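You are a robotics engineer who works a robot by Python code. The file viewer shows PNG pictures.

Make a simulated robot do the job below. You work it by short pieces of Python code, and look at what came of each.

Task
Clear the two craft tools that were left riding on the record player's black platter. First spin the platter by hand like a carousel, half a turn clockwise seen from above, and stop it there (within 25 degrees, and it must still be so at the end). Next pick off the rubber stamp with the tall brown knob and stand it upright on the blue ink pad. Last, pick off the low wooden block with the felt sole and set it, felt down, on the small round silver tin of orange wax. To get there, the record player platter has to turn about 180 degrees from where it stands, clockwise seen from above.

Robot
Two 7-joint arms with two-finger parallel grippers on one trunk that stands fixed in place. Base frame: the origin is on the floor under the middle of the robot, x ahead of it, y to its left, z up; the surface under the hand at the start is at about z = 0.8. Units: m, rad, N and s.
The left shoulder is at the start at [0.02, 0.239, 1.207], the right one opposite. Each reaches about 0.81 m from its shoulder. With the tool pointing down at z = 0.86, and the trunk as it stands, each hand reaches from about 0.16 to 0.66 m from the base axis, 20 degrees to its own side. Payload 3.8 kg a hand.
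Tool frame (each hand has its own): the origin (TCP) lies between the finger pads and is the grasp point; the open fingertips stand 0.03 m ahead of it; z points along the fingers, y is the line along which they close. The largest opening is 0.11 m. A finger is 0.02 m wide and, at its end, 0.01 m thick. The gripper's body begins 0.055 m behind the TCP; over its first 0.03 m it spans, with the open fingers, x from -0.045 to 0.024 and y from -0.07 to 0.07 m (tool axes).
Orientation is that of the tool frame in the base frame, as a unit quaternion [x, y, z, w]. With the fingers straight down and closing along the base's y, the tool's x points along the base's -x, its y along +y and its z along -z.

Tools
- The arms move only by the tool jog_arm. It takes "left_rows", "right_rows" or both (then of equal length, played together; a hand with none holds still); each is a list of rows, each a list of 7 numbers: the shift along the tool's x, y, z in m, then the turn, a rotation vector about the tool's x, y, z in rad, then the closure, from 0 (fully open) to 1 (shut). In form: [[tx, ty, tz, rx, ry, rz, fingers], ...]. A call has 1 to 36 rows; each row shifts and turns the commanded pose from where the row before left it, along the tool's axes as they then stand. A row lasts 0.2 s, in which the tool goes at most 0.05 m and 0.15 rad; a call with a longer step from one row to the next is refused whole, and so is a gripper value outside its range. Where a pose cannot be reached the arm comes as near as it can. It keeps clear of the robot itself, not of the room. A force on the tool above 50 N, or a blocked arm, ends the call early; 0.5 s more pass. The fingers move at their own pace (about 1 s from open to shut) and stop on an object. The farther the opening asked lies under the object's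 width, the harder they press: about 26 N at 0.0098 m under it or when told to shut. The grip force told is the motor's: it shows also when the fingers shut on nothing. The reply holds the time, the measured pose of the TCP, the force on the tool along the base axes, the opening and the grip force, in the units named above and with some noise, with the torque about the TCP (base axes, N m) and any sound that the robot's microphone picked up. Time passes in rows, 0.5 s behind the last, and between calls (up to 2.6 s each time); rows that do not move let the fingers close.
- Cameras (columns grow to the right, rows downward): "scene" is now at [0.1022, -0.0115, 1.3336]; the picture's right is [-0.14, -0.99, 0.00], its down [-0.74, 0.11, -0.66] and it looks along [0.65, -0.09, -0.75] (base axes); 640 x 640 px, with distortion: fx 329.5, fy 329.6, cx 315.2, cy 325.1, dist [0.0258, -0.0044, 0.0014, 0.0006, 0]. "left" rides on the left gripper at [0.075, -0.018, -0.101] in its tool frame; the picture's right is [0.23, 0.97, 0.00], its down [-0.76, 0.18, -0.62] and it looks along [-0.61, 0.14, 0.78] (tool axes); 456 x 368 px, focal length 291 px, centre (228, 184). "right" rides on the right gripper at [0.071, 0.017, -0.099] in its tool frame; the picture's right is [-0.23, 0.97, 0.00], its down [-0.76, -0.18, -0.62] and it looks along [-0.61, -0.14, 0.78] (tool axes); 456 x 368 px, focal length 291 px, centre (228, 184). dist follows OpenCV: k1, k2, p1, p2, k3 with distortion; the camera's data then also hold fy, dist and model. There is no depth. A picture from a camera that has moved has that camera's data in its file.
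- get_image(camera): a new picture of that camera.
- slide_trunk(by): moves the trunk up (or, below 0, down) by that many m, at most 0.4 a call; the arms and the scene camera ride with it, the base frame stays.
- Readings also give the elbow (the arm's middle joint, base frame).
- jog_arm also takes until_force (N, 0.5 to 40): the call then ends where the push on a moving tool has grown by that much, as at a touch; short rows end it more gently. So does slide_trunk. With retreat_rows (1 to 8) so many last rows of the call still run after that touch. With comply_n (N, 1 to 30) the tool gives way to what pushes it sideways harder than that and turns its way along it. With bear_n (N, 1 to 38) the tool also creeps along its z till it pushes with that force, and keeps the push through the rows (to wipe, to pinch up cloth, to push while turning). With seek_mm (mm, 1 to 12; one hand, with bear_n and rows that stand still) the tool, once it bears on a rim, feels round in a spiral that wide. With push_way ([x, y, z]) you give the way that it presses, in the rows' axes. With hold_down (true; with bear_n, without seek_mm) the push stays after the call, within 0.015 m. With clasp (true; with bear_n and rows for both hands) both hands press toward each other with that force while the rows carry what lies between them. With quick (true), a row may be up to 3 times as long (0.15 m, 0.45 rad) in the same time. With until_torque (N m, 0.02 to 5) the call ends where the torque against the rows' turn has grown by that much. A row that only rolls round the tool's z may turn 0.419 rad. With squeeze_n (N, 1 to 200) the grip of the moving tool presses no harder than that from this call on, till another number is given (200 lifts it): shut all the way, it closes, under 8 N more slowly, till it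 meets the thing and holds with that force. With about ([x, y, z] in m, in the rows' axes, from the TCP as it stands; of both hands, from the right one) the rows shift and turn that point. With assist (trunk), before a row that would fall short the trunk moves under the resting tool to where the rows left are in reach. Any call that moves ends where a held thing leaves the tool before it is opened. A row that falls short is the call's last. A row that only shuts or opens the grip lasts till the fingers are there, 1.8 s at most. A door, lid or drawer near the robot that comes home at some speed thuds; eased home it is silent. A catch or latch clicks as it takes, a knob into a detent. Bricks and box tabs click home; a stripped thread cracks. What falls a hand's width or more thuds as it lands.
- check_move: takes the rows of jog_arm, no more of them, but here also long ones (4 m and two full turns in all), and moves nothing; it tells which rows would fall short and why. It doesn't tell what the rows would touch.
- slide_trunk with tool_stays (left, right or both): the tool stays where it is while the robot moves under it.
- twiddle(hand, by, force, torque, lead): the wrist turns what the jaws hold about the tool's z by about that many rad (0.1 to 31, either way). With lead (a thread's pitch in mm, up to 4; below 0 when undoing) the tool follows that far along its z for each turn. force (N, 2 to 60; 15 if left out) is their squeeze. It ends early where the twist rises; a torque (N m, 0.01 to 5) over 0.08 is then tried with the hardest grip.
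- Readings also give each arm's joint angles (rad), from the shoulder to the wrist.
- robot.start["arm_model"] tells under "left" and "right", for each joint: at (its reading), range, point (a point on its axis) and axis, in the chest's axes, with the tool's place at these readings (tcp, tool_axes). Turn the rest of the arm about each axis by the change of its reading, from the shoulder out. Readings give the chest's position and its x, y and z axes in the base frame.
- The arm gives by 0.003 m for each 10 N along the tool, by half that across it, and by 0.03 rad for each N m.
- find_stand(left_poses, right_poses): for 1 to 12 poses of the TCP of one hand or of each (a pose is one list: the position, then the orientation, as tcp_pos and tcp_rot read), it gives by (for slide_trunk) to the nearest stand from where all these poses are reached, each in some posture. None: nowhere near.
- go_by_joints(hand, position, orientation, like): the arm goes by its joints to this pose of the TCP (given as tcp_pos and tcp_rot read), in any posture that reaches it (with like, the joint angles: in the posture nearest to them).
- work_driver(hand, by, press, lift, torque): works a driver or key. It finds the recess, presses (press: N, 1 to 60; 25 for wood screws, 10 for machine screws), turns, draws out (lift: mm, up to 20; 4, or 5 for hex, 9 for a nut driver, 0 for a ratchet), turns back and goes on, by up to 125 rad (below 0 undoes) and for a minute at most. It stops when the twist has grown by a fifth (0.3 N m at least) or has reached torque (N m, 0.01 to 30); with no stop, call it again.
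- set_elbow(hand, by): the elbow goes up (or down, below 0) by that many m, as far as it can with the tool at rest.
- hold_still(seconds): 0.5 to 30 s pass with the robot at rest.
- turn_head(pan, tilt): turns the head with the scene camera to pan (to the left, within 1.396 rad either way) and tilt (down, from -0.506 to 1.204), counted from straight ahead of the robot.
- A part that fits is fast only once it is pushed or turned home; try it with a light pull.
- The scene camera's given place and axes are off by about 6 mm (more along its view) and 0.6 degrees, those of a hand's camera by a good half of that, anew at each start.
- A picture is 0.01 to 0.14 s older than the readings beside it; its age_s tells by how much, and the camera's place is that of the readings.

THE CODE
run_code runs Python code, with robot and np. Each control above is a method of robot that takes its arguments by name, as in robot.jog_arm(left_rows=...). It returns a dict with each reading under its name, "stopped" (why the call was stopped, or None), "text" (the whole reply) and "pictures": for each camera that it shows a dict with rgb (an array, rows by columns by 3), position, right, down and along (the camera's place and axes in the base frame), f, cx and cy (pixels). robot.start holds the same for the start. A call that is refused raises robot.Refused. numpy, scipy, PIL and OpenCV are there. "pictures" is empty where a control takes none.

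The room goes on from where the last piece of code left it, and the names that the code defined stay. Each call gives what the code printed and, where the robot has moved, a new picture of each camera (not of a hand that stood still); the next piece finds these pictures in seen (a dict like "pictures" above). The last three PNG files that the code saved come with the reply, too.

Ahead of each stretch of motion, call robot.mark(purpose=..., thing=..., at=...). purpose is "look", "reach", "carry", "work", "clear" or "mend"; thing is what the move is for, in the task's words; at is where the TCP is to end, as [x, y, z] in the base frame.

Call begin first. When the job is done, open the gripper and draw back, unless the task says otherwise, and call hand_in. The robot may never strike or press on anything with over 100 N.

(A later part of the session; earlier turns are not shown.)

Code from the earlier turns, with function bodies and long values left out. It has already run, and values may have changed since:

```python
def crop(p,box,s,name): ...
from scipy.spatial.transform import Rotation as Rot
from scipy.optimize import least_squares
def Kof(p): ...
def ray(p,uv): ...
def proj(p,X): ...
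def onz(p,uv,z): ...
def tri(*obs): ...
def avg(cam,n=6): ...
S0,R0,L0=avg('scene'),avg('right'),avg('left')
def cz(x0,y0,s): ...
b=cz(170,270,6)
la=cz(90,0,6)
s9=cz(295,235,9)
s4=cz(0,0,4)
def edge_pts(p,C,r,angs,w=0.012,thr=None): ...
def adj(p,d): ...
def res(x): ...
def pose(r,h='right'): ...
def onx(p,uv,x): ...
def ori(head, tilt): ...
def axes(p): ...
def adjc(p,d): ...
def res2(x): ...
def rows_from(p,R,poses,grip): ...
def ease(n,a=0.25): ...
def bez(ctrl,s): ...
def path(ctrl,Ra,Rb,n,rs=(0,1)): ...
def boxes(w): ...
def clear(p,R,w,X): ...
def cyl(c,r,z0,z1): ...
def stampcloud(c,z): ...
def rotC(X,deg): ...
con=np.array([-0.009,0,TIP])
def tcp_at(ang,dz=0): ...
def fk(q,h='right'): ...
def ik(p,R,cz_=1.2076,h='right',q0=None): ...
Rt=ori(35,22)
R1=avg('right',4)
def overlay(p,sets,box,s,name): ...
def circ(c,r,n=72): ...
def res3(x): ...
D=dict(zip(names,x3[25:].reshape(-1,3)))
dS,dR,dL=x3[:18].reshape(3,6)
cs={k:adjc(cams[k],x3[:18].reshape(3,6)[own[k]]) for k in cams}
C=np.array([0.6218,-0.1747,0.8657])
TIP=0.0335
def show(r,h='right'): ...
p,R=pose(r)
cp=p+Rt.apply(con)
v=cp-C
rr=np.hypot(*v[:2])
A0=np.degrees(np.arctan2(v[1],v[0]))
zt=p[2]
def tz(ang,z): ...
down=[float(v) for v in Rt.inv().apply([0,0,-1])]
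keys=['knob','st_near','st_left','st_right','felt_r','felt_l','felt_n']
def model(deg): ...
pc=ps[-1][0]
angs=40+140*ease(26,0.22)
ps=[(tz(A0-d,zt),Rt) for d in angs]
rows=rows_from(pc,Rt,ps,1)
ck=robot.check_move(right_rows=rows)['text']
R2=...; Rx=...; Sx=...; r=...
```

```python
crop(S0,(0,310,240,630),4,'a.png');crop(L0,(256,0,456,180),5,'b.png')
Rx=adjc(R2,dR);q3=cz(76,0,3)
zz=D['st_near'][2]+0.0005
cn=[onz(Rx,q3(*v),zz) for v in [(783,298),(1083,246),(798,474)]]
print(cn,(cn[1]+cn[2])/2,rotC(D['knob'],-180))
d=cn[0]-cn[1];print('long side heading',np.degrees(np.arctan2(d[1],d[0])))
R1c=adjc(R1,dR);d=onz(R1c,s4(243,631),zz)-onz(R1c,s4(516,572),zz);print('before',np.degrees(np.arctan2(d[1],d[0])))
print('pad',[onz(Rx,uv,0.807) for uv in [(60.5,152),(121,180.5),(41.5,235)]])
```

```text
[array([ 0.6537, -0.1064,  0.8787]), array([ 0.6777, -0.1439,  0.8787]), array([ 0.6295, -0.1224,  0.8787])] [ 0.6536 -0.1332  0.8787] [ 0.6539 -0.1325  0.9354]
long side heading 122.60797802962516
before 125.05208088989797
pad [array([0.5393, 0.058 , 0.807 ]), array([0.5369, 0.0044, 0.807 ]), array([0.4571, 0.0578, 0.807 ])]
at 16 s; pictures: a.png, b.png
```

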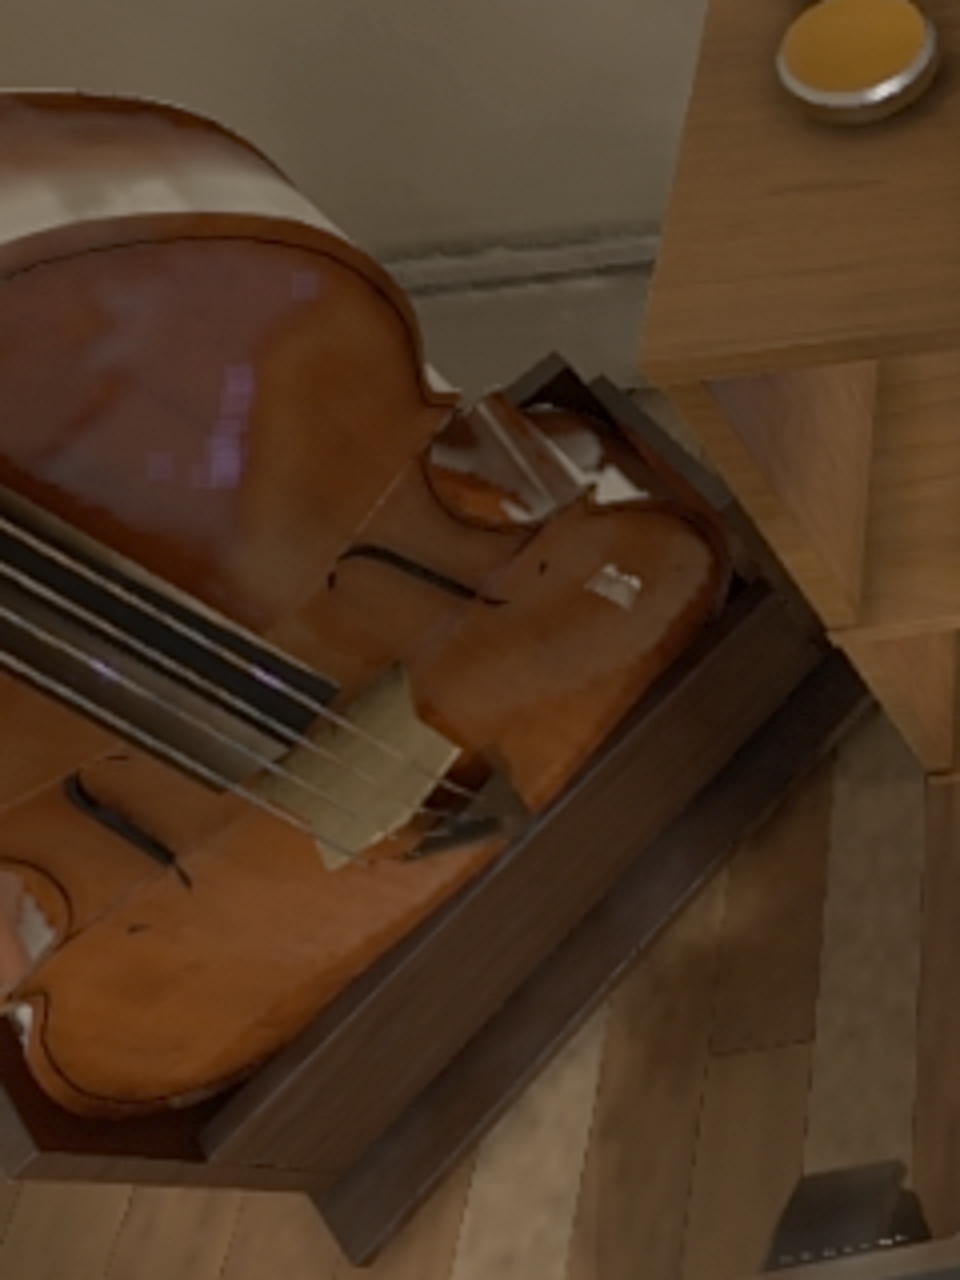

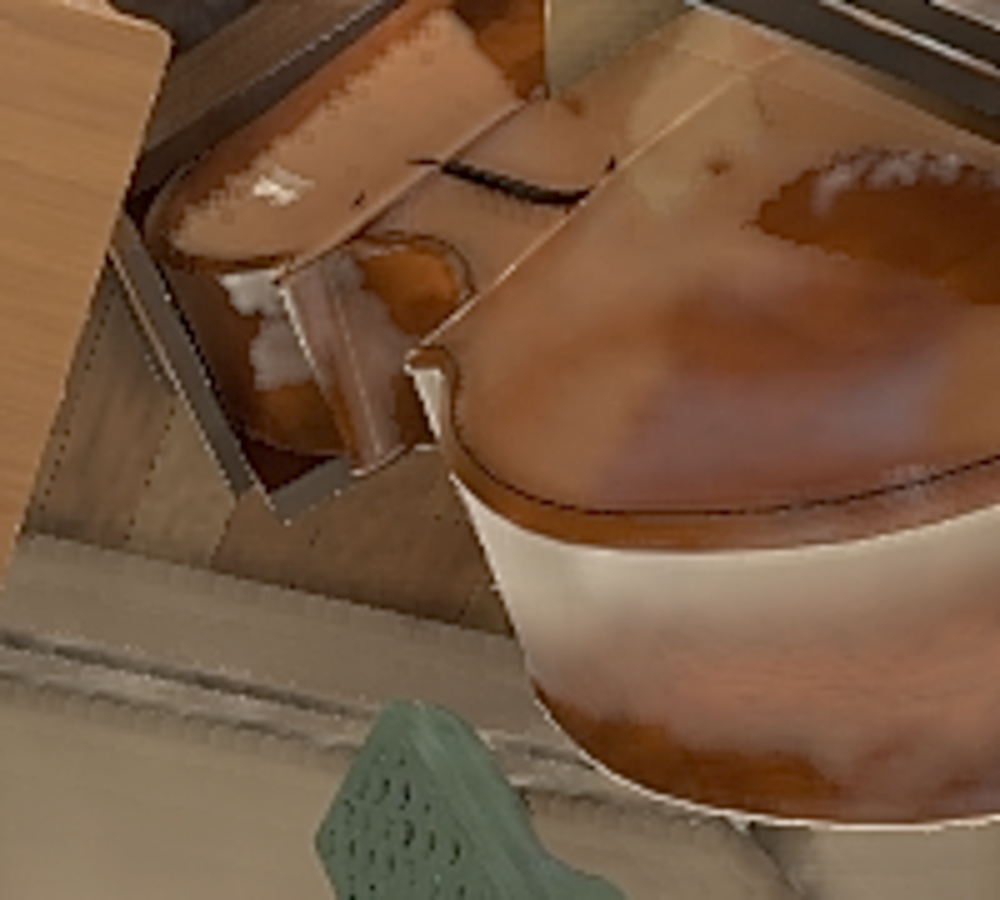

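```python
cS=cz(0,310,4);cL=cz(256,0,5)
for u,v in [((458,403),(408,352)),((592,490),(281,277)),((332,582),(611,165))]: print('cello',tri((cs['S'],cS(*u)),(cs['L'],cL(*v))))
pl,Rl=pose(r,'left')
plT=np.array([0.455,0.20,1.235]);RlT=Rot.from_euler('y',-12,degrees=True)*Rl
print(ik(plT,RlT,h='left'))
stampP=np.array([0.6537,-0.1329,0.9175])
Rg=ori(32.5,25);gS=stampP-Rg.apply([0,0,0.008])
p,R=pose(r)
n=18
ps=path([p,p+[0,0,.085],p+[.005,-.01,.12],gS-Rg.apply([0,0,.10])+[0.008,-.012,0],gS-Rg.apply([0,0,.075]),gS],R,Rg,n,rs=(.15,.7))
w=0.06*np.clip((np.arange(1,n+1)-4)/5,0,1)
for (q,Q),wi in zip(ps,w): print(q,round(wi,3),clear(q,Q,wi,stampcloud(stampP,.866)),clear(q,Q,max(0,wi-.025),stampcloud(stampP,.866))[0])
rowsR=rows_from(p,R,ps,1-w/0.11)
rowsL=rows_from(pl,Rl,path([pl,plT],Rl,RlT,n),0)
print(robot.check_move(right_rows=rowsR,left_rows=rowsL)['text'])
```

```text
cello (array([0.5267, 0.3967, 0.6086]), [0.0012, 0.0012])
cello (array([0.5427, 0.3848, 0.4452]), [0.0002, 0.0002])
cello (array([0.4469, 0.4608, 0.5679]), [0.0002, 0.0002])
(array([ 1.956 ,  0.7259, -1.4209,  1.7145, -1.398 ,  1.8135, -2.1219]), np.float64(4.037960794069484e-06), array([[0.02  , 0.1686, 1.2076],
       [0.02  , 0.2376, 1.2076],
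       [0.087 , 0.3018, 1.2348],
       [0.2598, 0.4297, 1.3096],
       [0.325 , 0.3674, 1.3519],
       [0.4155, 0.1999, 1.4208],
       [0.427 , 0.1999, 1.3671]]))
[ 0.6059 -0.0691  0.9043] 0.0 (np.float64(0.021), 'body') 0.021
[ 0.6059 -0.0691  0.9099] 0.0 (np.float64(0.026), 'body') 0.026
[ 0.606  -0.0693  0.9192] 0.0 (np.float64(0.035), 'body') 0.035
[ 0.6062 -0.07    0.9322] 0.0 (np.float64(0.041), 'f1') 0.041
[ 0.6067 -0.0719  0.9489] 0.012 (np.float64(0.042), 'f1') 0.048
[ 0.6077 -0.0758  0.9652] 0.024 (np.float64(0.032), 'f1') 0.044
[ 0.6092 -0.0827  0.9804] 0.036 (np.float64(0.022), 'f1') 0.033
[ 0.6115 -0.0934  0.993 ] 0.048 (np.float64(0.022), 'f1') 0.027
[ 0.6146 -0.1076  1.0012] 0.06 (np.float64(0.03), 'f1') 0.03
[ 0.6185 -0.1237  1.0032] 0.06 (np.float64(0.032), 'f1') 0.032
[ 0.6236 -0.1382  0.997 ] 0.06 (np.float64(0.03), 'f1') 0.027
[ 0.6295 -0.145   0.9832] 0.06 (np.float64(0.023), 'f1') 0.016
[ 0.6351 -0.1448  0.9675] 0.06 (np.float64(0.016), 'f2') 0.004
[ 0.6406 -0.1417  0.9519] 0.06 (np.float64(0.016), 'f2') 0.003
[ 0.645  -0.1387  0.94  ] 0.06 (np.float64(0.016), 'f2') 0.003
[ 0.6482 -0.1365  0.9315] 0.06 (np.float64(0.016), 'f2') 0.003
[ 0.6502 -0.1351  0.9264] 0.06 (np.float64(0.013), 'f2') 0.004
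[ 0.6508 -0.1347  0.9248] 0.06 (np.float64(0.012), 'f2') 0.004
every row is in reach
at 16 s; pictures: scene
```

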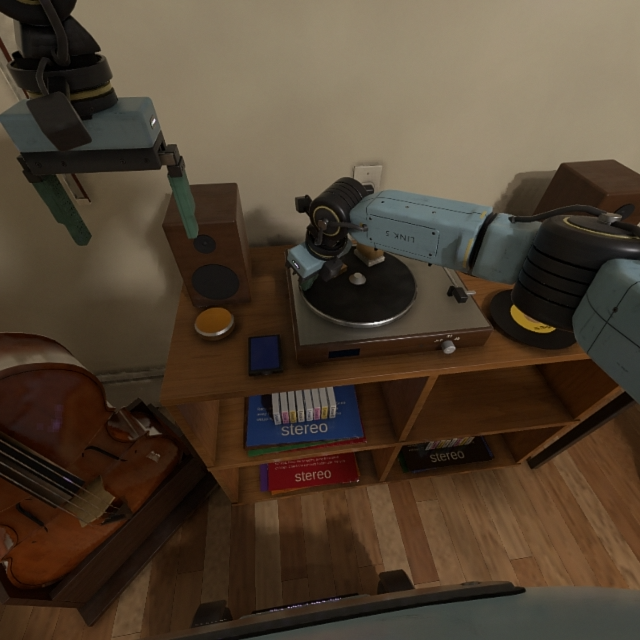

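```python
robot.mark(purpose='reach',thing='rubber stamp with the tall brown knob',at=[float(v) for v in gS])
r=robot.jog_arm(right_rows=rowsR,left_rows=rowsL);show(r);print(gS,r['left_tcp_pos'],r['left_elbow'])
R3=avg('right',3);Rx=adjc(R3,dR)
overlay(Rx,[(model(181),(0,255,255)),(circ(C,.120),(255,0,0)),(circ(stampP,.014,24),(255,255,0))],(76,0,456,260),3,'b.png')
```

```text
t 20.0 stopped None
right_tcp_pos: [0.6506, -0.1373, 0.9227]
right_tcp_rot: [0.938, 0.273, 0.207, -0.058]
right_wrist_force: [0.2, -0.4, -1.0]
right_torque: [-0.01, 0.0, -0.01]
right_gripper_width: 0.0601
right_gripper_force: 0.1
right_joint angles: [1.307, 0.349, -1.417, 0.958, -1.833, 1.047, 0.044]
right_elbow: [0.3227, -0.32, 1.1286]
right joints allow a turn about the tool's z of: [2.967, -2.967]
chest position: [0.0, -0.0011, 1.2072]
[ 0.6508 -0.1347  0.9248] [0.4567, 0.2006, 1.2342] [0.2634, 0.4303, 1.307]
at 20 s; pictures: scene, right, left, b.png
```

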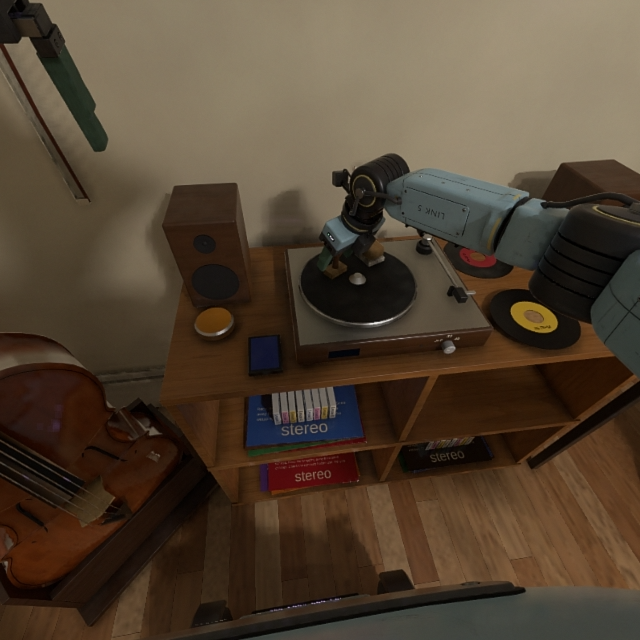

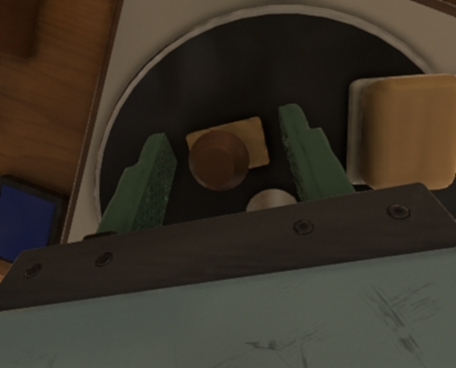

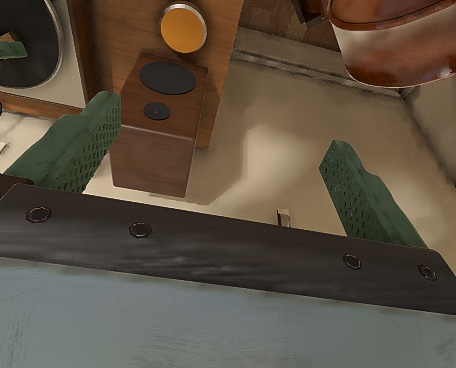

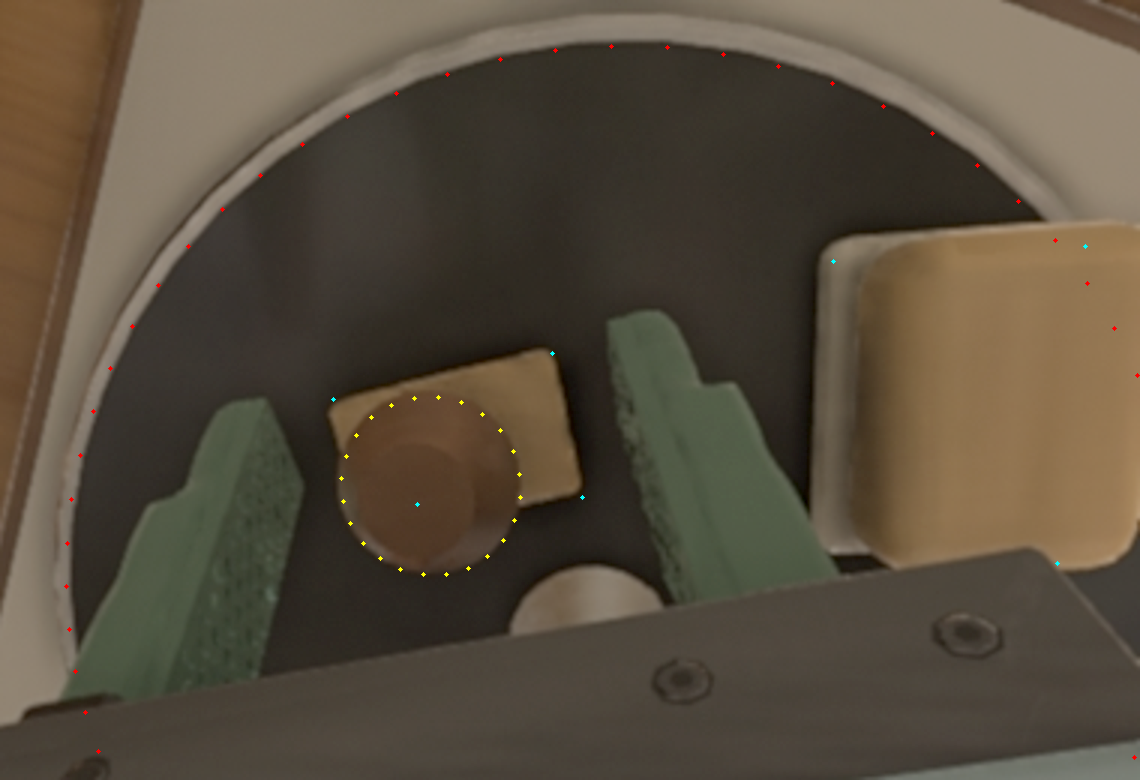

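```python
kw,e=tri((cs['S'],s9(812,293)),(R1c,s4(225,783)));print('widest ring',kw,e)
kn=onz(Rx,q3(429,482),kw[2]);p,R=pose(r);off=R.inv().apply(kn-p);print(kn,off)
dx,dy=float(np.clip(off[0],-.003,.003)),float(np.clip(off[1],-.004,.004))
robot.mark(purpose='reach',thing='rubber stamp with the tall brown knob',at=[float(v) for v in p+R.apply([dx,dy,0])])
r=robot.jog_arm(right_rows=[[dx/2,dy/2,0,0,0,0,.52],[dx/2,dy/2,0,0,0,0,.6],[0,0,0,0,0,0,1]],squeeze_n=14);show(r)
R4=avg('right',3);Rx=adjc(R4,dR)
overlay(Rx,[(model(181),(0,255,255)),(circ(kn,.014,24),(255,255,0))],(76,0,456,260),3,'b.png')
```

```text
widest ring [ 0.5898 -0.2169  0.9202] [0.0003, 0.0003]
[ 0.6551 -0.1325  0.9202] [ 0.0047 -0.0016  0.0049]
t 22.3 stopped None
right_tcp_pos: [0.6528, -0.1334, 0.9245]
right_tcp_rot: [0.938, 0.271, 0.208, -0.061]
right_wrist_force: [0.0, -0.5, -0.3]
right_torque: [0.02, 0.03, -0.03]
right_gripper_width: 0.0265
right_gripper_force: 13.0
right_joint angles: [1.307, 0.34, -1.412, 0.948, -1.827, 1.044, 0.038]
right_elbow: [0.3269, -0.3162, 1.1309]
right joints allow a turn about the tool's z of: [2.967, -2.967]
chest position: [0.0001, -0.0012, 1.2072]
at 22 s; pictures: scene, right, b.png
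```

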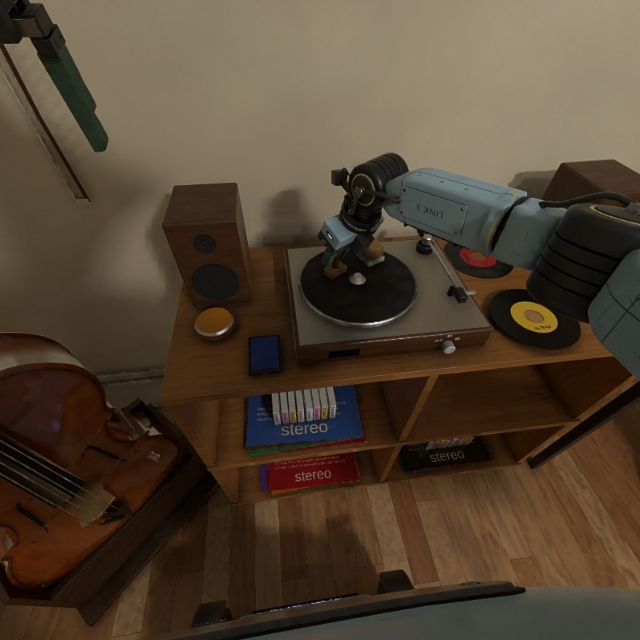

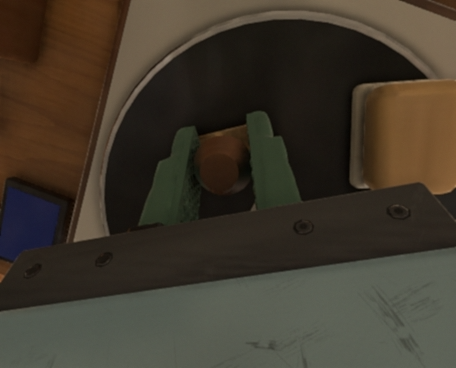

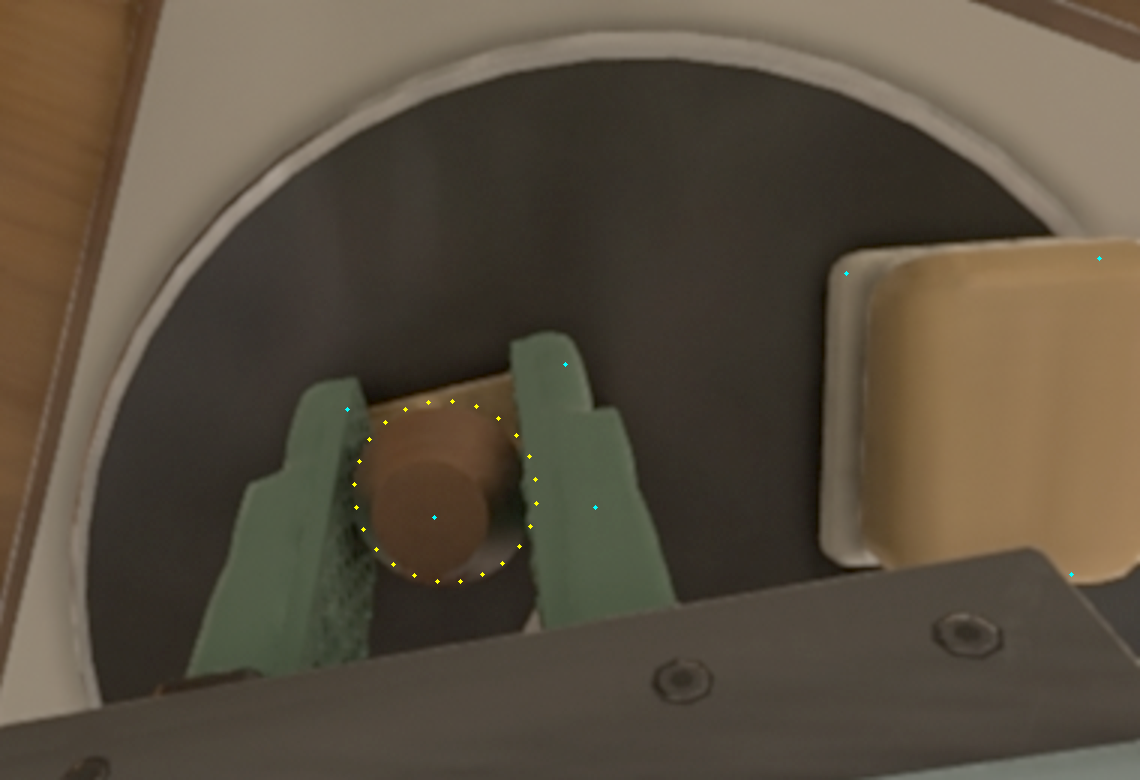

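```python
p,R=pose(r)
baseT=R.inv().apply(np.array([0.6545,-0.1325,0.866])-p)
Rp=Rot.from_euler('z',-32.5,degrees=True)*R
padC=np.array([0.499,0.0305,0.807])
tS=padC-Rp.apply(baseT);pre=tS+[0,0,.014]
ps=path([p,p+[0,0,.06],p+[-.03,.03,.06],pre+[.02,-.01,.11],pre+[0,0,.08],pre],R,Rp,18,rs=(.12,.85))
def scene_clear(X):
    o=[]
    rad=np.linalg.norm(X[:,:2]-C[:2],axis=1)
    o.append(np.hypot(np.maximum(0,rad-.127),np.maximum(0,X[:,2]-.866)).min())
    o.append(np.hypot(np.maximum(0,rad-.017),np.maximum(0,X[:,2]-.88)).min())
    for lo,hi in [([.465,-.41,.8],[.79,-.028,.851]),([.648,.055,.8],[.8,.19,1.005])]:
        o.append(np.linalg.norm(np.maximum(0,np.maximum(lo-X,X-np.array(hi))),axis=1).min())
    return np.round(o,3)
for q,Q in ps:
    bb=q+Q.apply(baseT);print(q,scene_clear(cyl(bb,.027,bb[2],bb[2]+.01)))
rows=rows_from(p,R,ps,1)
ck=robot.check_move(right_rows=rows)['text'];print(ck)
ok=all(scene_clear(cyl(q+Q.apply(baseT),.027,(q+Q.apply(baseT))[2],1)).min()>.02 for q,Q in ps[3:])
if 'every row' in ck and ok:
    robot.mark(purpose='carry',thing='rubber stamp with the tall brown knob',at=[float(v) for v in tS])
    r=robot.jog_arm(right_rows=rows);show(r);print(pre)
    p,R=pose(r)
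    R5=avg('right',3);Rx=adjc(R5,dR);Sx=adjc(avg('scene',4),dS)
    bb=p+R.apply(baseT);cor=[bb+[sx*.014,sy*.022,z] for sx in(-1,1) for sy in (-1,1) for z in (0,.0125)]
    pd=[D[k] for k in ['padFL','padFR','padNL','padNR']]
    overlay(Rx,[(pd,(0,255,255)),(cor,(255,255,0)),(circ(D['tin'],.033,24),(255,0,0))],(0,0,380,260),3,'b.png')
    overlay(Sx,[(pd,(0,255,255)),(cor,(255,255,0))],(200,280,330,400),8,'a.png')
```

```text
[ 0.6528 -0.1334  0.9271] [0.003 0.009 0.018 0.161]
[ 0.6524 -0.133   0.9348] [0.01  0.009 0.025 0.16 ]
[ 0.6501 -0.1306  0.9472] [0.023 0.013 0.038 0.158]
[ 0.6425 -0.1224  0.9611] [0.037 0.026 0.052 0.15 ]
[ 0.6285 -0.1072  0.9712] [0.047 0.041 0.062 0.135]
[ 0.6132 -0.0904  0.976 ] [0.052 0.056 0.067 0.121]
[ 0.5977 -0.0733  0.978 ] [0.053 0.072 0.068 0.11 ]
[ 0.582  -0.0562  0.978 ] [0.053 0.09  0.068 0.101]
[ 0.5664 -0.0392  0.9762] [0.052 0.109 0.067 0.096]
[ 0.5508 -0.0225  0.9724] [0.05  0.128 0.063 0.096]
[ 0.5355 -0.0063  0.9661] [0.054 0.147 0.057 0.099]
[0.5209 0.0086 0.9561] [0.063 0.165 0.048 0.107]
[0.5086 0.0207 0.9408] [0.073 0.181 0.038 0.115]
[0.5008 0.0278 0.9203] [0.081 0.191 0.031 0.121]
[0.498  0.03   0.9026] [0.084 0.194 0.031 0.123]
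[0.4972 0.0306 0.8898] [0.085 0.195 0.031 0.124]
[0.4971 0.0306 0.8821] [0.085 0.195 0.032 0.124]
[0.4971 0.0307 0.8795] [0.085 0.195 0.032 0.124]
every row is in reach
t 26.4 stopped None
right_tcp_pos: [0.4974, 0.0321, 0.8784]
right_tcp_rot: [0.976, 0.001, 0.217, 0.001]
right_wrist_force: [-0.8, -0.1, -1.7]
right_torque: [-0.03, 0.02, 0.0]
right_gripper_width: 0.0265
right_gripper_force: 12.4
right_joint angles: [1.218, 0.124, -1.6, 1.442, -2.34, 1.372, 1.41]
right_elbow: [0.3226, -0.2509, 1.0951]
right joints allow a turn about the tool's z of: [1.92, -4.712]
chest position: [0.0001, -0.0012, 1.2072]
[0.4971 0.0307 0.8795]
at 26 s; pictures: scene, right, b.png, a.png
```

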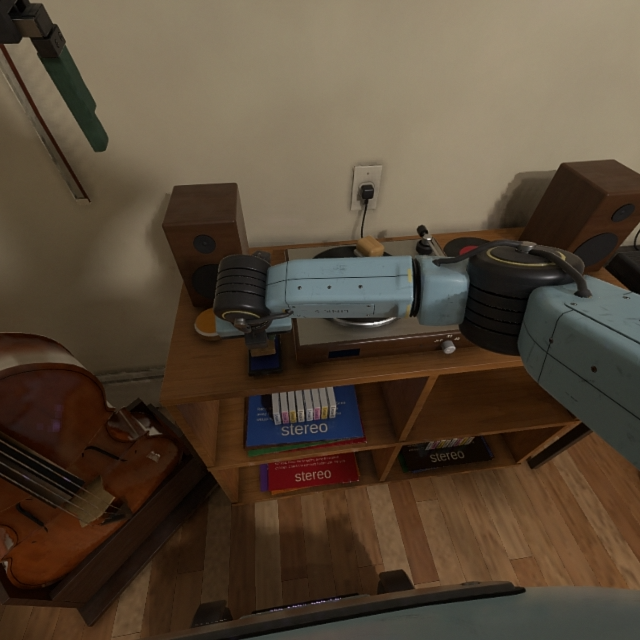

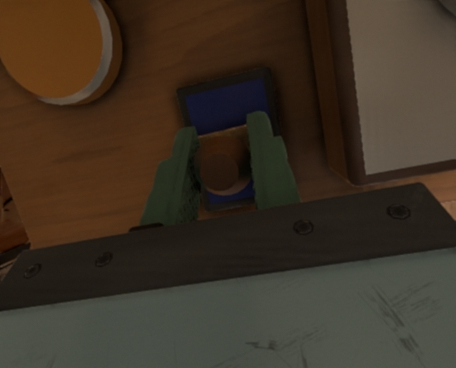

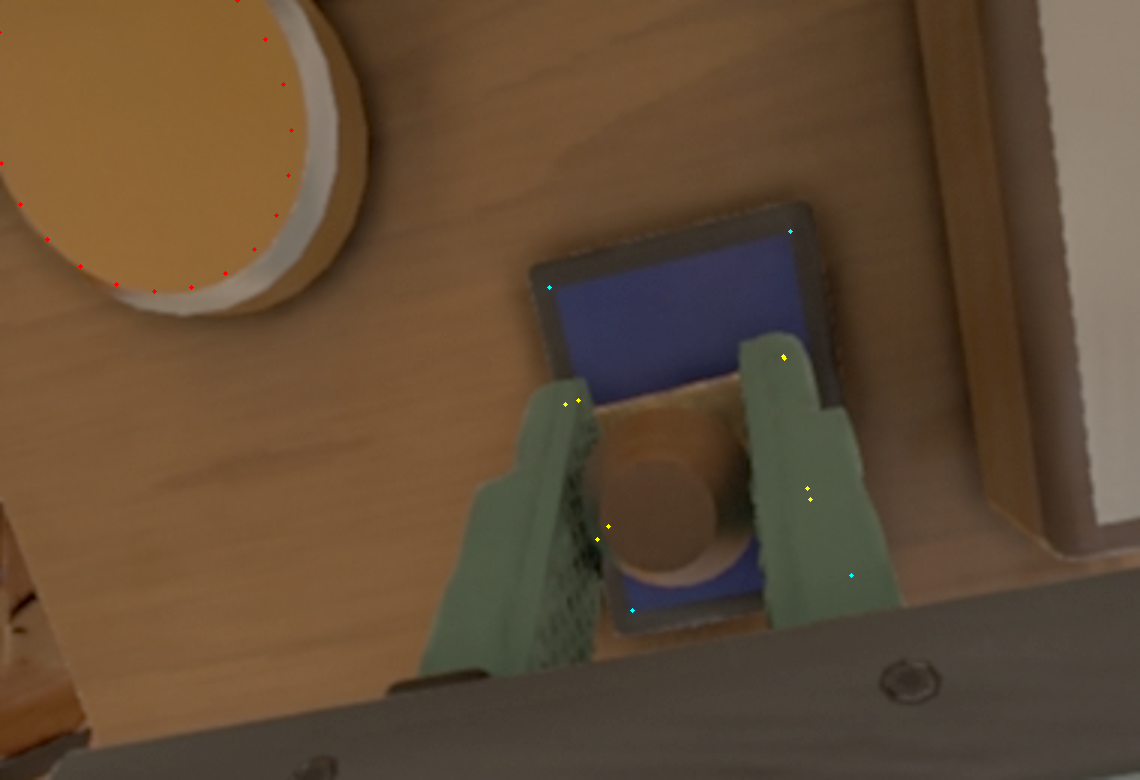

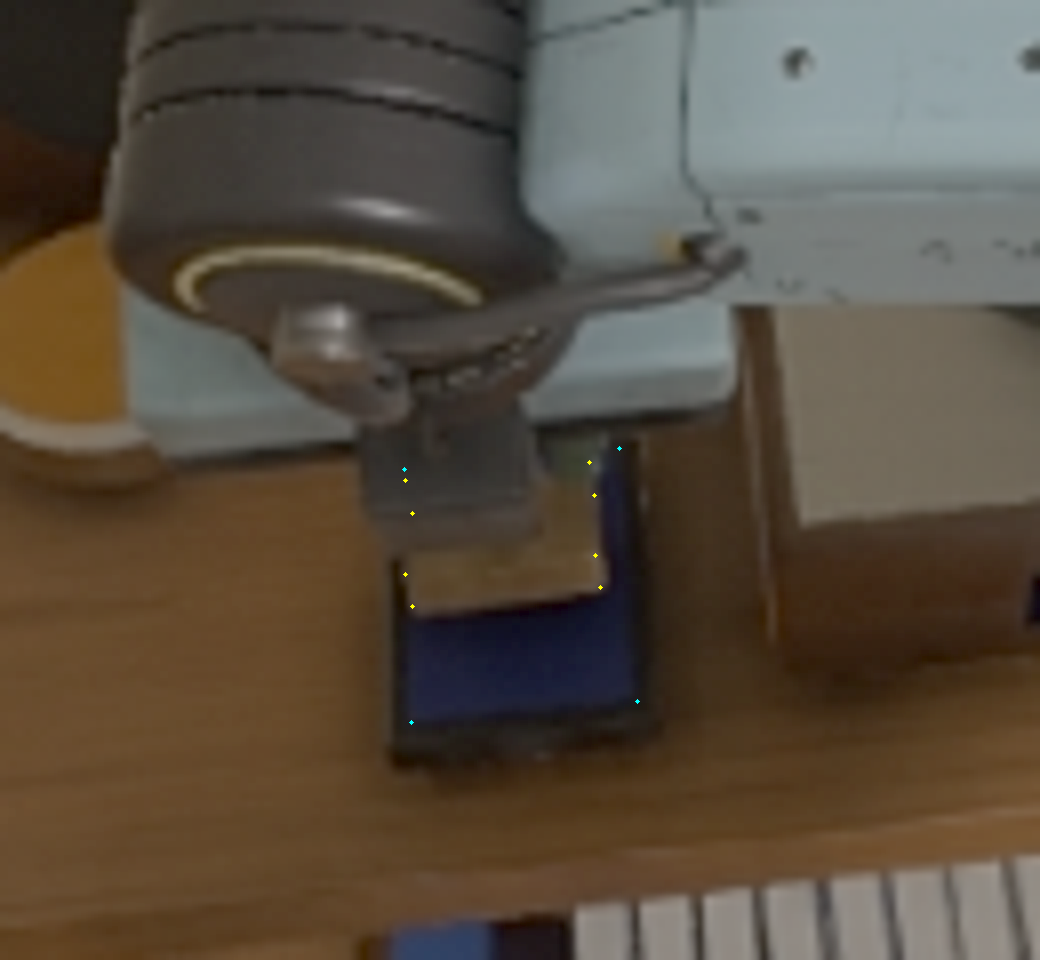

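```python
p,R=pose(r)
zs=p[2]-np.cumsum([.003,.003,.003,.002]+[.001]*10)
ps=[(np.r_[p[:2]+np.array([0,-.001])*min(1,(i+1)/3),z],R) for i,z in enumerate(zs)]
robot.mark(purpose='carry',thing='rubber stamp with the tall brown knob',at=[float(v) for v in tS])
r=robot.jog_arm(right_rows=rows_from(p,R,ps,1),until_force=2.5);show(r);print(tS)
R6=avg('right',3);crop(R6,(120,40,330,230),5,'b.png')
# wax disc from the close picture
Rx=adjc(R5,dR);z3=cz(0,0,3)
wx=[z3(*v) for v in [(270,5),(292,50),(305,100),(307,150),(297,200),(270,248),(225,282),(170,293),(120,288),(70,262),(30,222),(3,180)]]
from scipy.ndimage import label
def waxedge(p,box):
    A=p['rgb'].astype(float);m=(A[...,0]-A[...,2]>0.78*A[...,0])&(A[...,0]>85);mm=np.zeros_like(m);mm[box[1]:box[3],box[0]:box[2]]=m[box[1]:box[3],box[0]:box[2]]
    return mm
wS=[b(*v) for v in [(152,315),(175,268),(225,234),(285,223),(340,243),(369,285),(350,330),(300,366),(240,377),(180,360)]]
wL=[la(*v) for v in [(529,670),(570,585),(665,547),(765,585),(812,685),(770,773),(675,808),(572,768)]]
def rw(x): return [np.linalg.norm(onz(cm,uv,x[2])[:2]-x[:2])-x[3] for cm,U in ((Rx,wx),(cs['S'],wS),(cs['L'],wL)) for uv in U]
sw=least_squares(rw,[.587,.131,.82,.034]);print('wax',sw.x,np.abs(sw.fun).max())
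```

```text
t 28.6 stopped stopped in row 9 (right hand): the force on the tool changed by as much as was asked; the commanded pose now lies on the row's line, as far along as the tool got
right_tcp_pos: [0.4951, 0.032, 0.8657]
right_tcp_rot: [0.976, 0.001, 0.217, 0.0]
right_wrist_force: [1.6, -1.4, -0.6]
right_torque: [0.0, 0.01, -0.02]
right_gripper_width: 0.0265
right_gripper_force: 12.7
right_joint angles: [1.199, 0.122, -1.611, 1.426, -2.358, 1.351, 1.412]
right_elbow: [0.3201, -0.2489, 1.088]
right joints allow a turn about the tool's z of: [1.92, -4.712]
chest position: [0.0, -0.0012, 1.2072]
stopped in row 9 (right hand): the force on the tool changed by as much as was asked; the commanded pose now lies on the row's line, as far along as the tool got
[0.4971 0.0307 0.8655]
wax [0.5896 0.1312 0.818  0.0361] 0.0014126688394278455
at 29 s; pictures: scene, right, b.png
```

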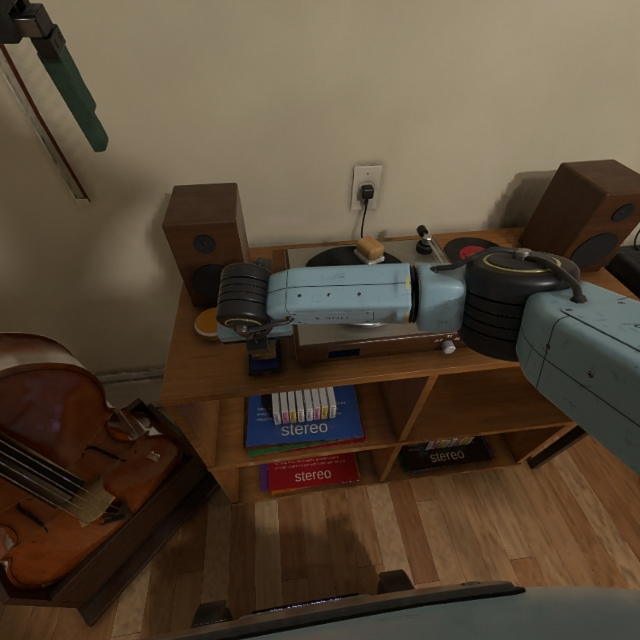

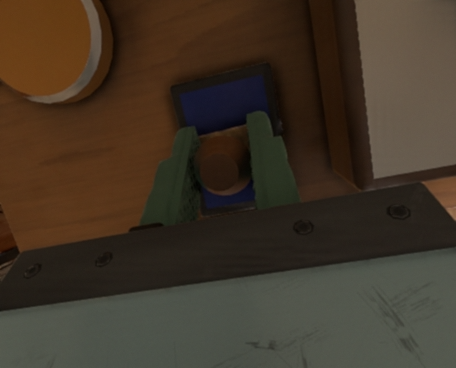

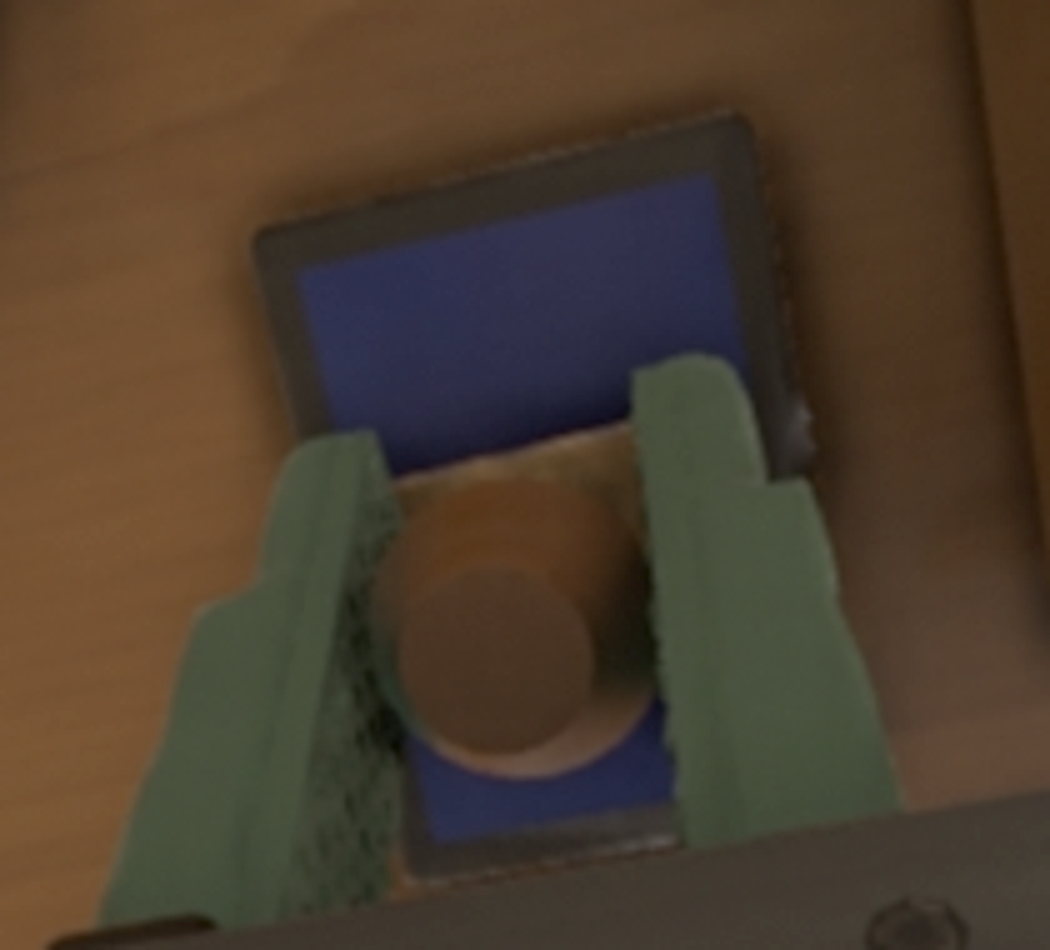

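```python
R3c=adjc(R3,dR);R4c=adjc(R4,dR)
zf=0.874
e1,e2=onz(R4c,q3(828,290),zf),onz(R4c,q3(821,530),zf);d=e1-e2;hb=np.degrees(np.arctan2(d[1],d[0]));print('heading',hb)
u=np.array([np.cos(np.radians(hb)),np.sin(np.radians(hb)),0]);v=np.array([-u[1],u[0],0])
print('far',onz(R4c,q3(890,249),zf)@u,onz(R4c,q3(1000,243),zf)@u,'near',onz(R4c,q3(860,566),zf)@u,'left',e1@v)
bc=rotC((D['felt_r']+D['felt_l'])/2,-181);print(bc,bc@u,bc@v)
def rect(c,hl,hw,z,hd):
    u=np.array([np.cos(np.radians(hd)),np.sin(np.radians(hd)),0]);v=np.array([-u[1],u[0],0]);t=np.linspace(-1,1,9)
    c=np.r_[c[:2],z]
    return np.array([c+s*hl*u+k*hw*v for s in(-1,1) for k in t]+[c+k*hl*u+s*hw*v for s in(-1,1) for k in t])
def bsets(c,hd,z0=.866): return [(rect(c,.033,.024,z0+.008,hd),(0,255,255)),(rect(c,.028,.020,z0+.036,hd),(255,0,0))]
S6=adjc(avg('scene',4),dS)
overlay(S6,bsets(bc,hb),(340,222,400,272),14,'a.png')
overlay(R4c,bsets(bc,hb),(320,60,456,210),6,'b.png')
overlay(cs['S'],bsets((D['felt_r']+D['felt_l'])/2,hb+1),(315,272,375,327),14,'c.png')
```

```text
heading 24.10847229425422
far 0.5773289473062377 0.5768660277184984 near 0.5169408532235674 left -0.45781281239006855
[ 0.6936 -0.2193  0.8737] 0.5435269122991192 -0.4834527308905916
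at 29 s; pictures: a.png, b.png, c.png
```

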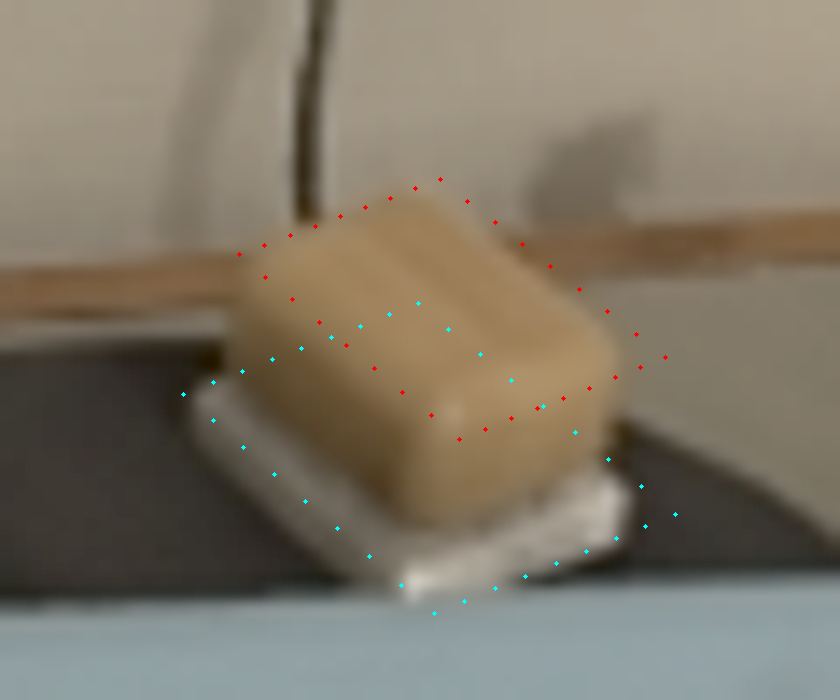

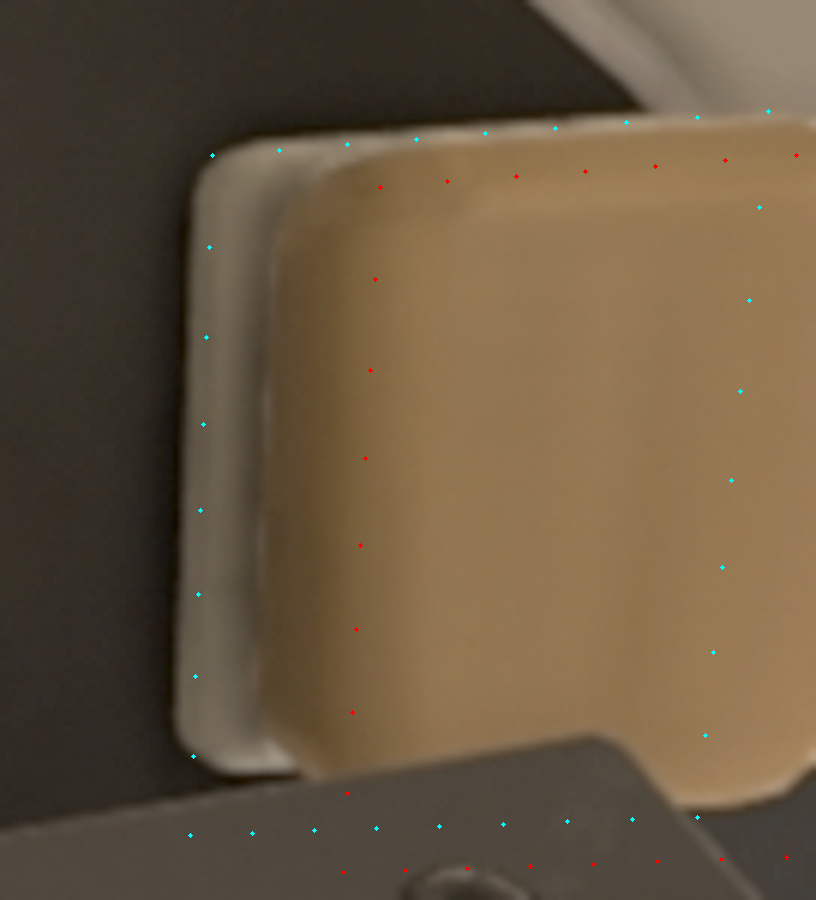

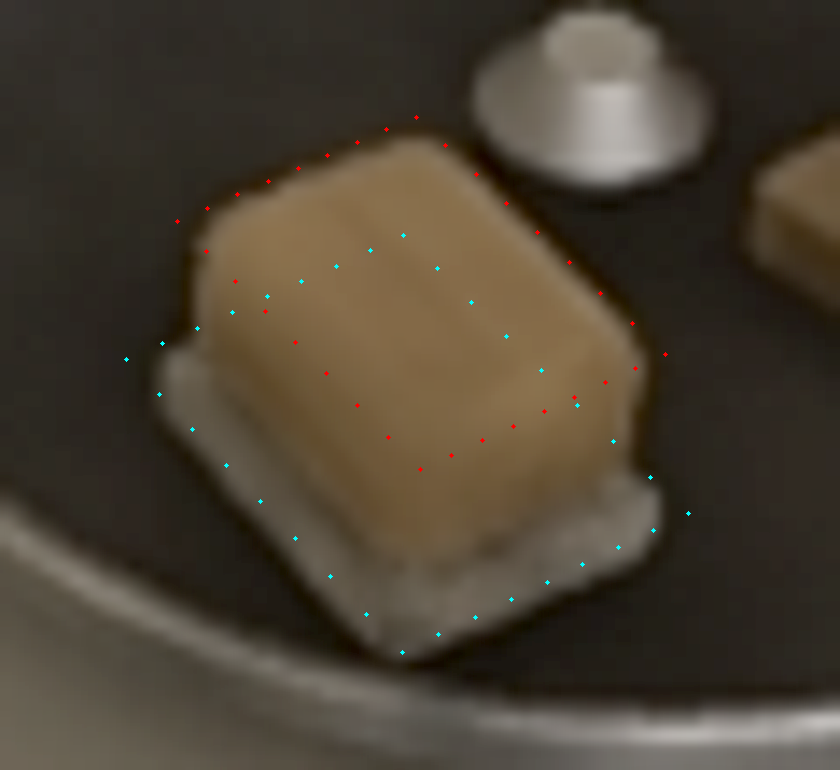

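```python
def intool(cam,p,R):
    q=dict(cam);q['position']=R.inv().apply(cam['position']-p)
    for k in ['right','down','along']: q[k]=R.inv().apply(cam[k])
    return q
ca=intool(cs['S'],np.array([0.6059,-0.0691,0.9024]),Rt);cb=intool(cs['S'],np.array([0.4974,0.0321,0.8784]),ori(0,25))
print('box corner',tri((ca,cz(270,200,5)(283,408)),(cb,cz(200,280,8)(385,555))))
blk=np.array([0.6961,-0.2163,0.866]);Rb=ori(24.2,35)
gB=np.r_[blk[:2]-0.0143*u[:2],0.911]
stampAt=np.array([0.497,0.032,0.807])
p,R=pose(r);n=20
ps=path([p,p+R.apply([0,0,-.07]),p+[-.02,0,.14],gB-Rb.apply([0,0,.11])+[0,0,0],gB-Rb.apply([0,0,.08])+[.008,-.016,0],gB-Rb.apply([0,0,.05])+[.004,-.008,0],gB],R,Rb,n,rs=(.2,.8))
w=np.clip(0.06+0.004*(np.arange(n)-2),.06,.072)
def blockcloud(c,hd,z0): return np.concatenate([rect(c,.031,.024,z0+z,hd) for z in (0,.008)]+[rect(c,.027,.020,z0+z,hd) for z in (.015,.025,.036)])
for (q,Q),wi in zip(ps,w):
    tips=q+Q.apply([[sx*.01,sy*(wi/2+.01),TIP] for sx in(-1,1) for sy in (-1,1)])
    print(q,round(wi,3),clear(q,Q,wi,stampcloud(stampAt,.807)),clear(q,Q,wi,blockcloud(blk,24.2,.866)),scene_clear(tips))
rowsB=[[0,0,0,0,0,0,1-.06/.11]]+rows_from(p,R,ps,1-w/.11)
tin=np.array([0.5888,0.1312,0.819])
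RT=ori(28,35);bT=Rb.inv().apply(blk-gB);tT=tin-RT.apply(bT)
spk=np.array([[.648,y,z] for y in np.linspace(.055,.19,12) for z in np.linspace(.8,1.005,18)])
print(tT,clear(tT,RT,.07,stampcloud(stampAt,.807)),clear(tT,RT,.07,spk))
ex=[(gB+[0,0,.05],Rb),(tT+[0,0,.09],RT),(tT+[0,0,-.005],RT)]
print(robot.check_move(right_rows=rowsB+rows_from(gB,Rb,ex,1))['text'])
```

```text
box corner (array([-0.0471, -0.0145, -0.0571]), [0.0005, 0.0005])
[0.4939 0.032  0.8684] 0.06 (np.float64(0.015), 'f2') (np.float64(0.231), 'cam') [0.07  0.18  0.02  0.131]
[0.4906 0.0319 0.8766] 0.06 (np.float64(0.016), 'f2') (np.float64(0.236), 'cam') [0.072 0.182 0.02  0.134]
[0.4865 0.0307 0.8908] 0.06 (np.float64(0.015), 'f2') (np.float64(0.243), 'cam') [0.073 0.183 0.019 0.138]
[0.4847 0.025  0.9105] 0.064 (np.float64(0.011), 'f2') (np.float64(0.239), 'f1') [0.07  0.178 0.027 0.14 ]
[0.4891 0.0104 0.9321] 0.068 (np.float64(0.02), 'f2') (np.float64(0.225), 'f1') [0.065 0.164 0.047 0.136]
[ 0.4994 -0.0114  0.9492] 0.072 (np.float64(0.037), 'f2') (np.float64(0.204), 'f1') [0.062 0.143 0.064 0.128]
[ 0.5122 -0.0353  0.961 ] 0.072 (np.float64(0.05), 'f2') (np.float64(0.179), 'f1') [0.061 0.122 0.075 0.123]
[ 0.5261 -0.0601  0.9694] 0.072 (np.float64(0.068), 'f2') (np.float64(0.153), 'f1') [0.069 0.103 0.084 0.123]
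[ 0.5408 -0.0851  0.9752] 0.072 (np.float64(0.09), 'f2') (np.float64(0.128), 'f1') [0.075 0.087 0.09  0.128]
[ 0.5559 -0.1102  0.9791] 0.072 (np.float64(0.114), 'f2') (np.float64(0.104), 'f1') [0.079 0.074 0.094 0.138]
[ 0.5716 -0.1353  0.9811] 0.072 (np.float64(0.14), 'f2') (np.float64(0.083), 'f1') [0.081 0.068 0.096 0.153]
[ 0.5878 -0.1601  0.9814] 0.072 (np.float64(0.165), 'f2') (np.float64(0.067), 'f1') [0.081 0.068 0.096 0.17 ]
[ 0.6046 -0.1844  0.9797] 0.072 (np.float64(0.191), 'f2') (np.float64(0.057), 'f1') [0.08  0.072 0.095 0.19 ]
[ 0.6224 -0.2076  0.9753] 0.072 (np.float64(0.217), 'f2') (np.float64(0.048), 'f1') [0.076 0.062 0.091 0.21 ]
[ 0.6418 -0.2278  0.966 ] 0.072 (np.float64(0.24), 'f2') (np.float64(0.035), 'f1') [0.067 0.053 0.082 0.23 ]
[ 0.66   -0.2364  0.9494] 0.072 (np.float64(0.247), 'body') (np.float64(0.019), 'f2') [0.05  0.04  0.065 0.238]
[ 0.6712 -0.2323  0.9326] 0.072 (np.float64(0.241), 'body') (np.float64(0.012), 'f2') [0.033 0.032 0.048 0.234]
[ 0.6779 -0.2268  0.9206] 0.072 (np.float64(0.235), 'body') (np.float64(0.014), 'f2') [0.021 0.031 0.036 0.229]
[ 0.6818 -0.2233  0.9134] 0.072 (np.float64(0.231), 'body') (np.float64(0.013), 'f2') [0.014 0.034 0.029 0.225]
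[ 0.683  -0.2221  0.911 ] 0.072 (np.float64(0.23), 'body') (np.float64(0.013), 'f1') [0.012 0.035 0.027 0.224]
[0.5762 0.1245 0.864 ] (np.float64(0.028), 'body') (np.float64(0.005), 'cam')
every row is in reach
at 29 s; pictures: scene
```

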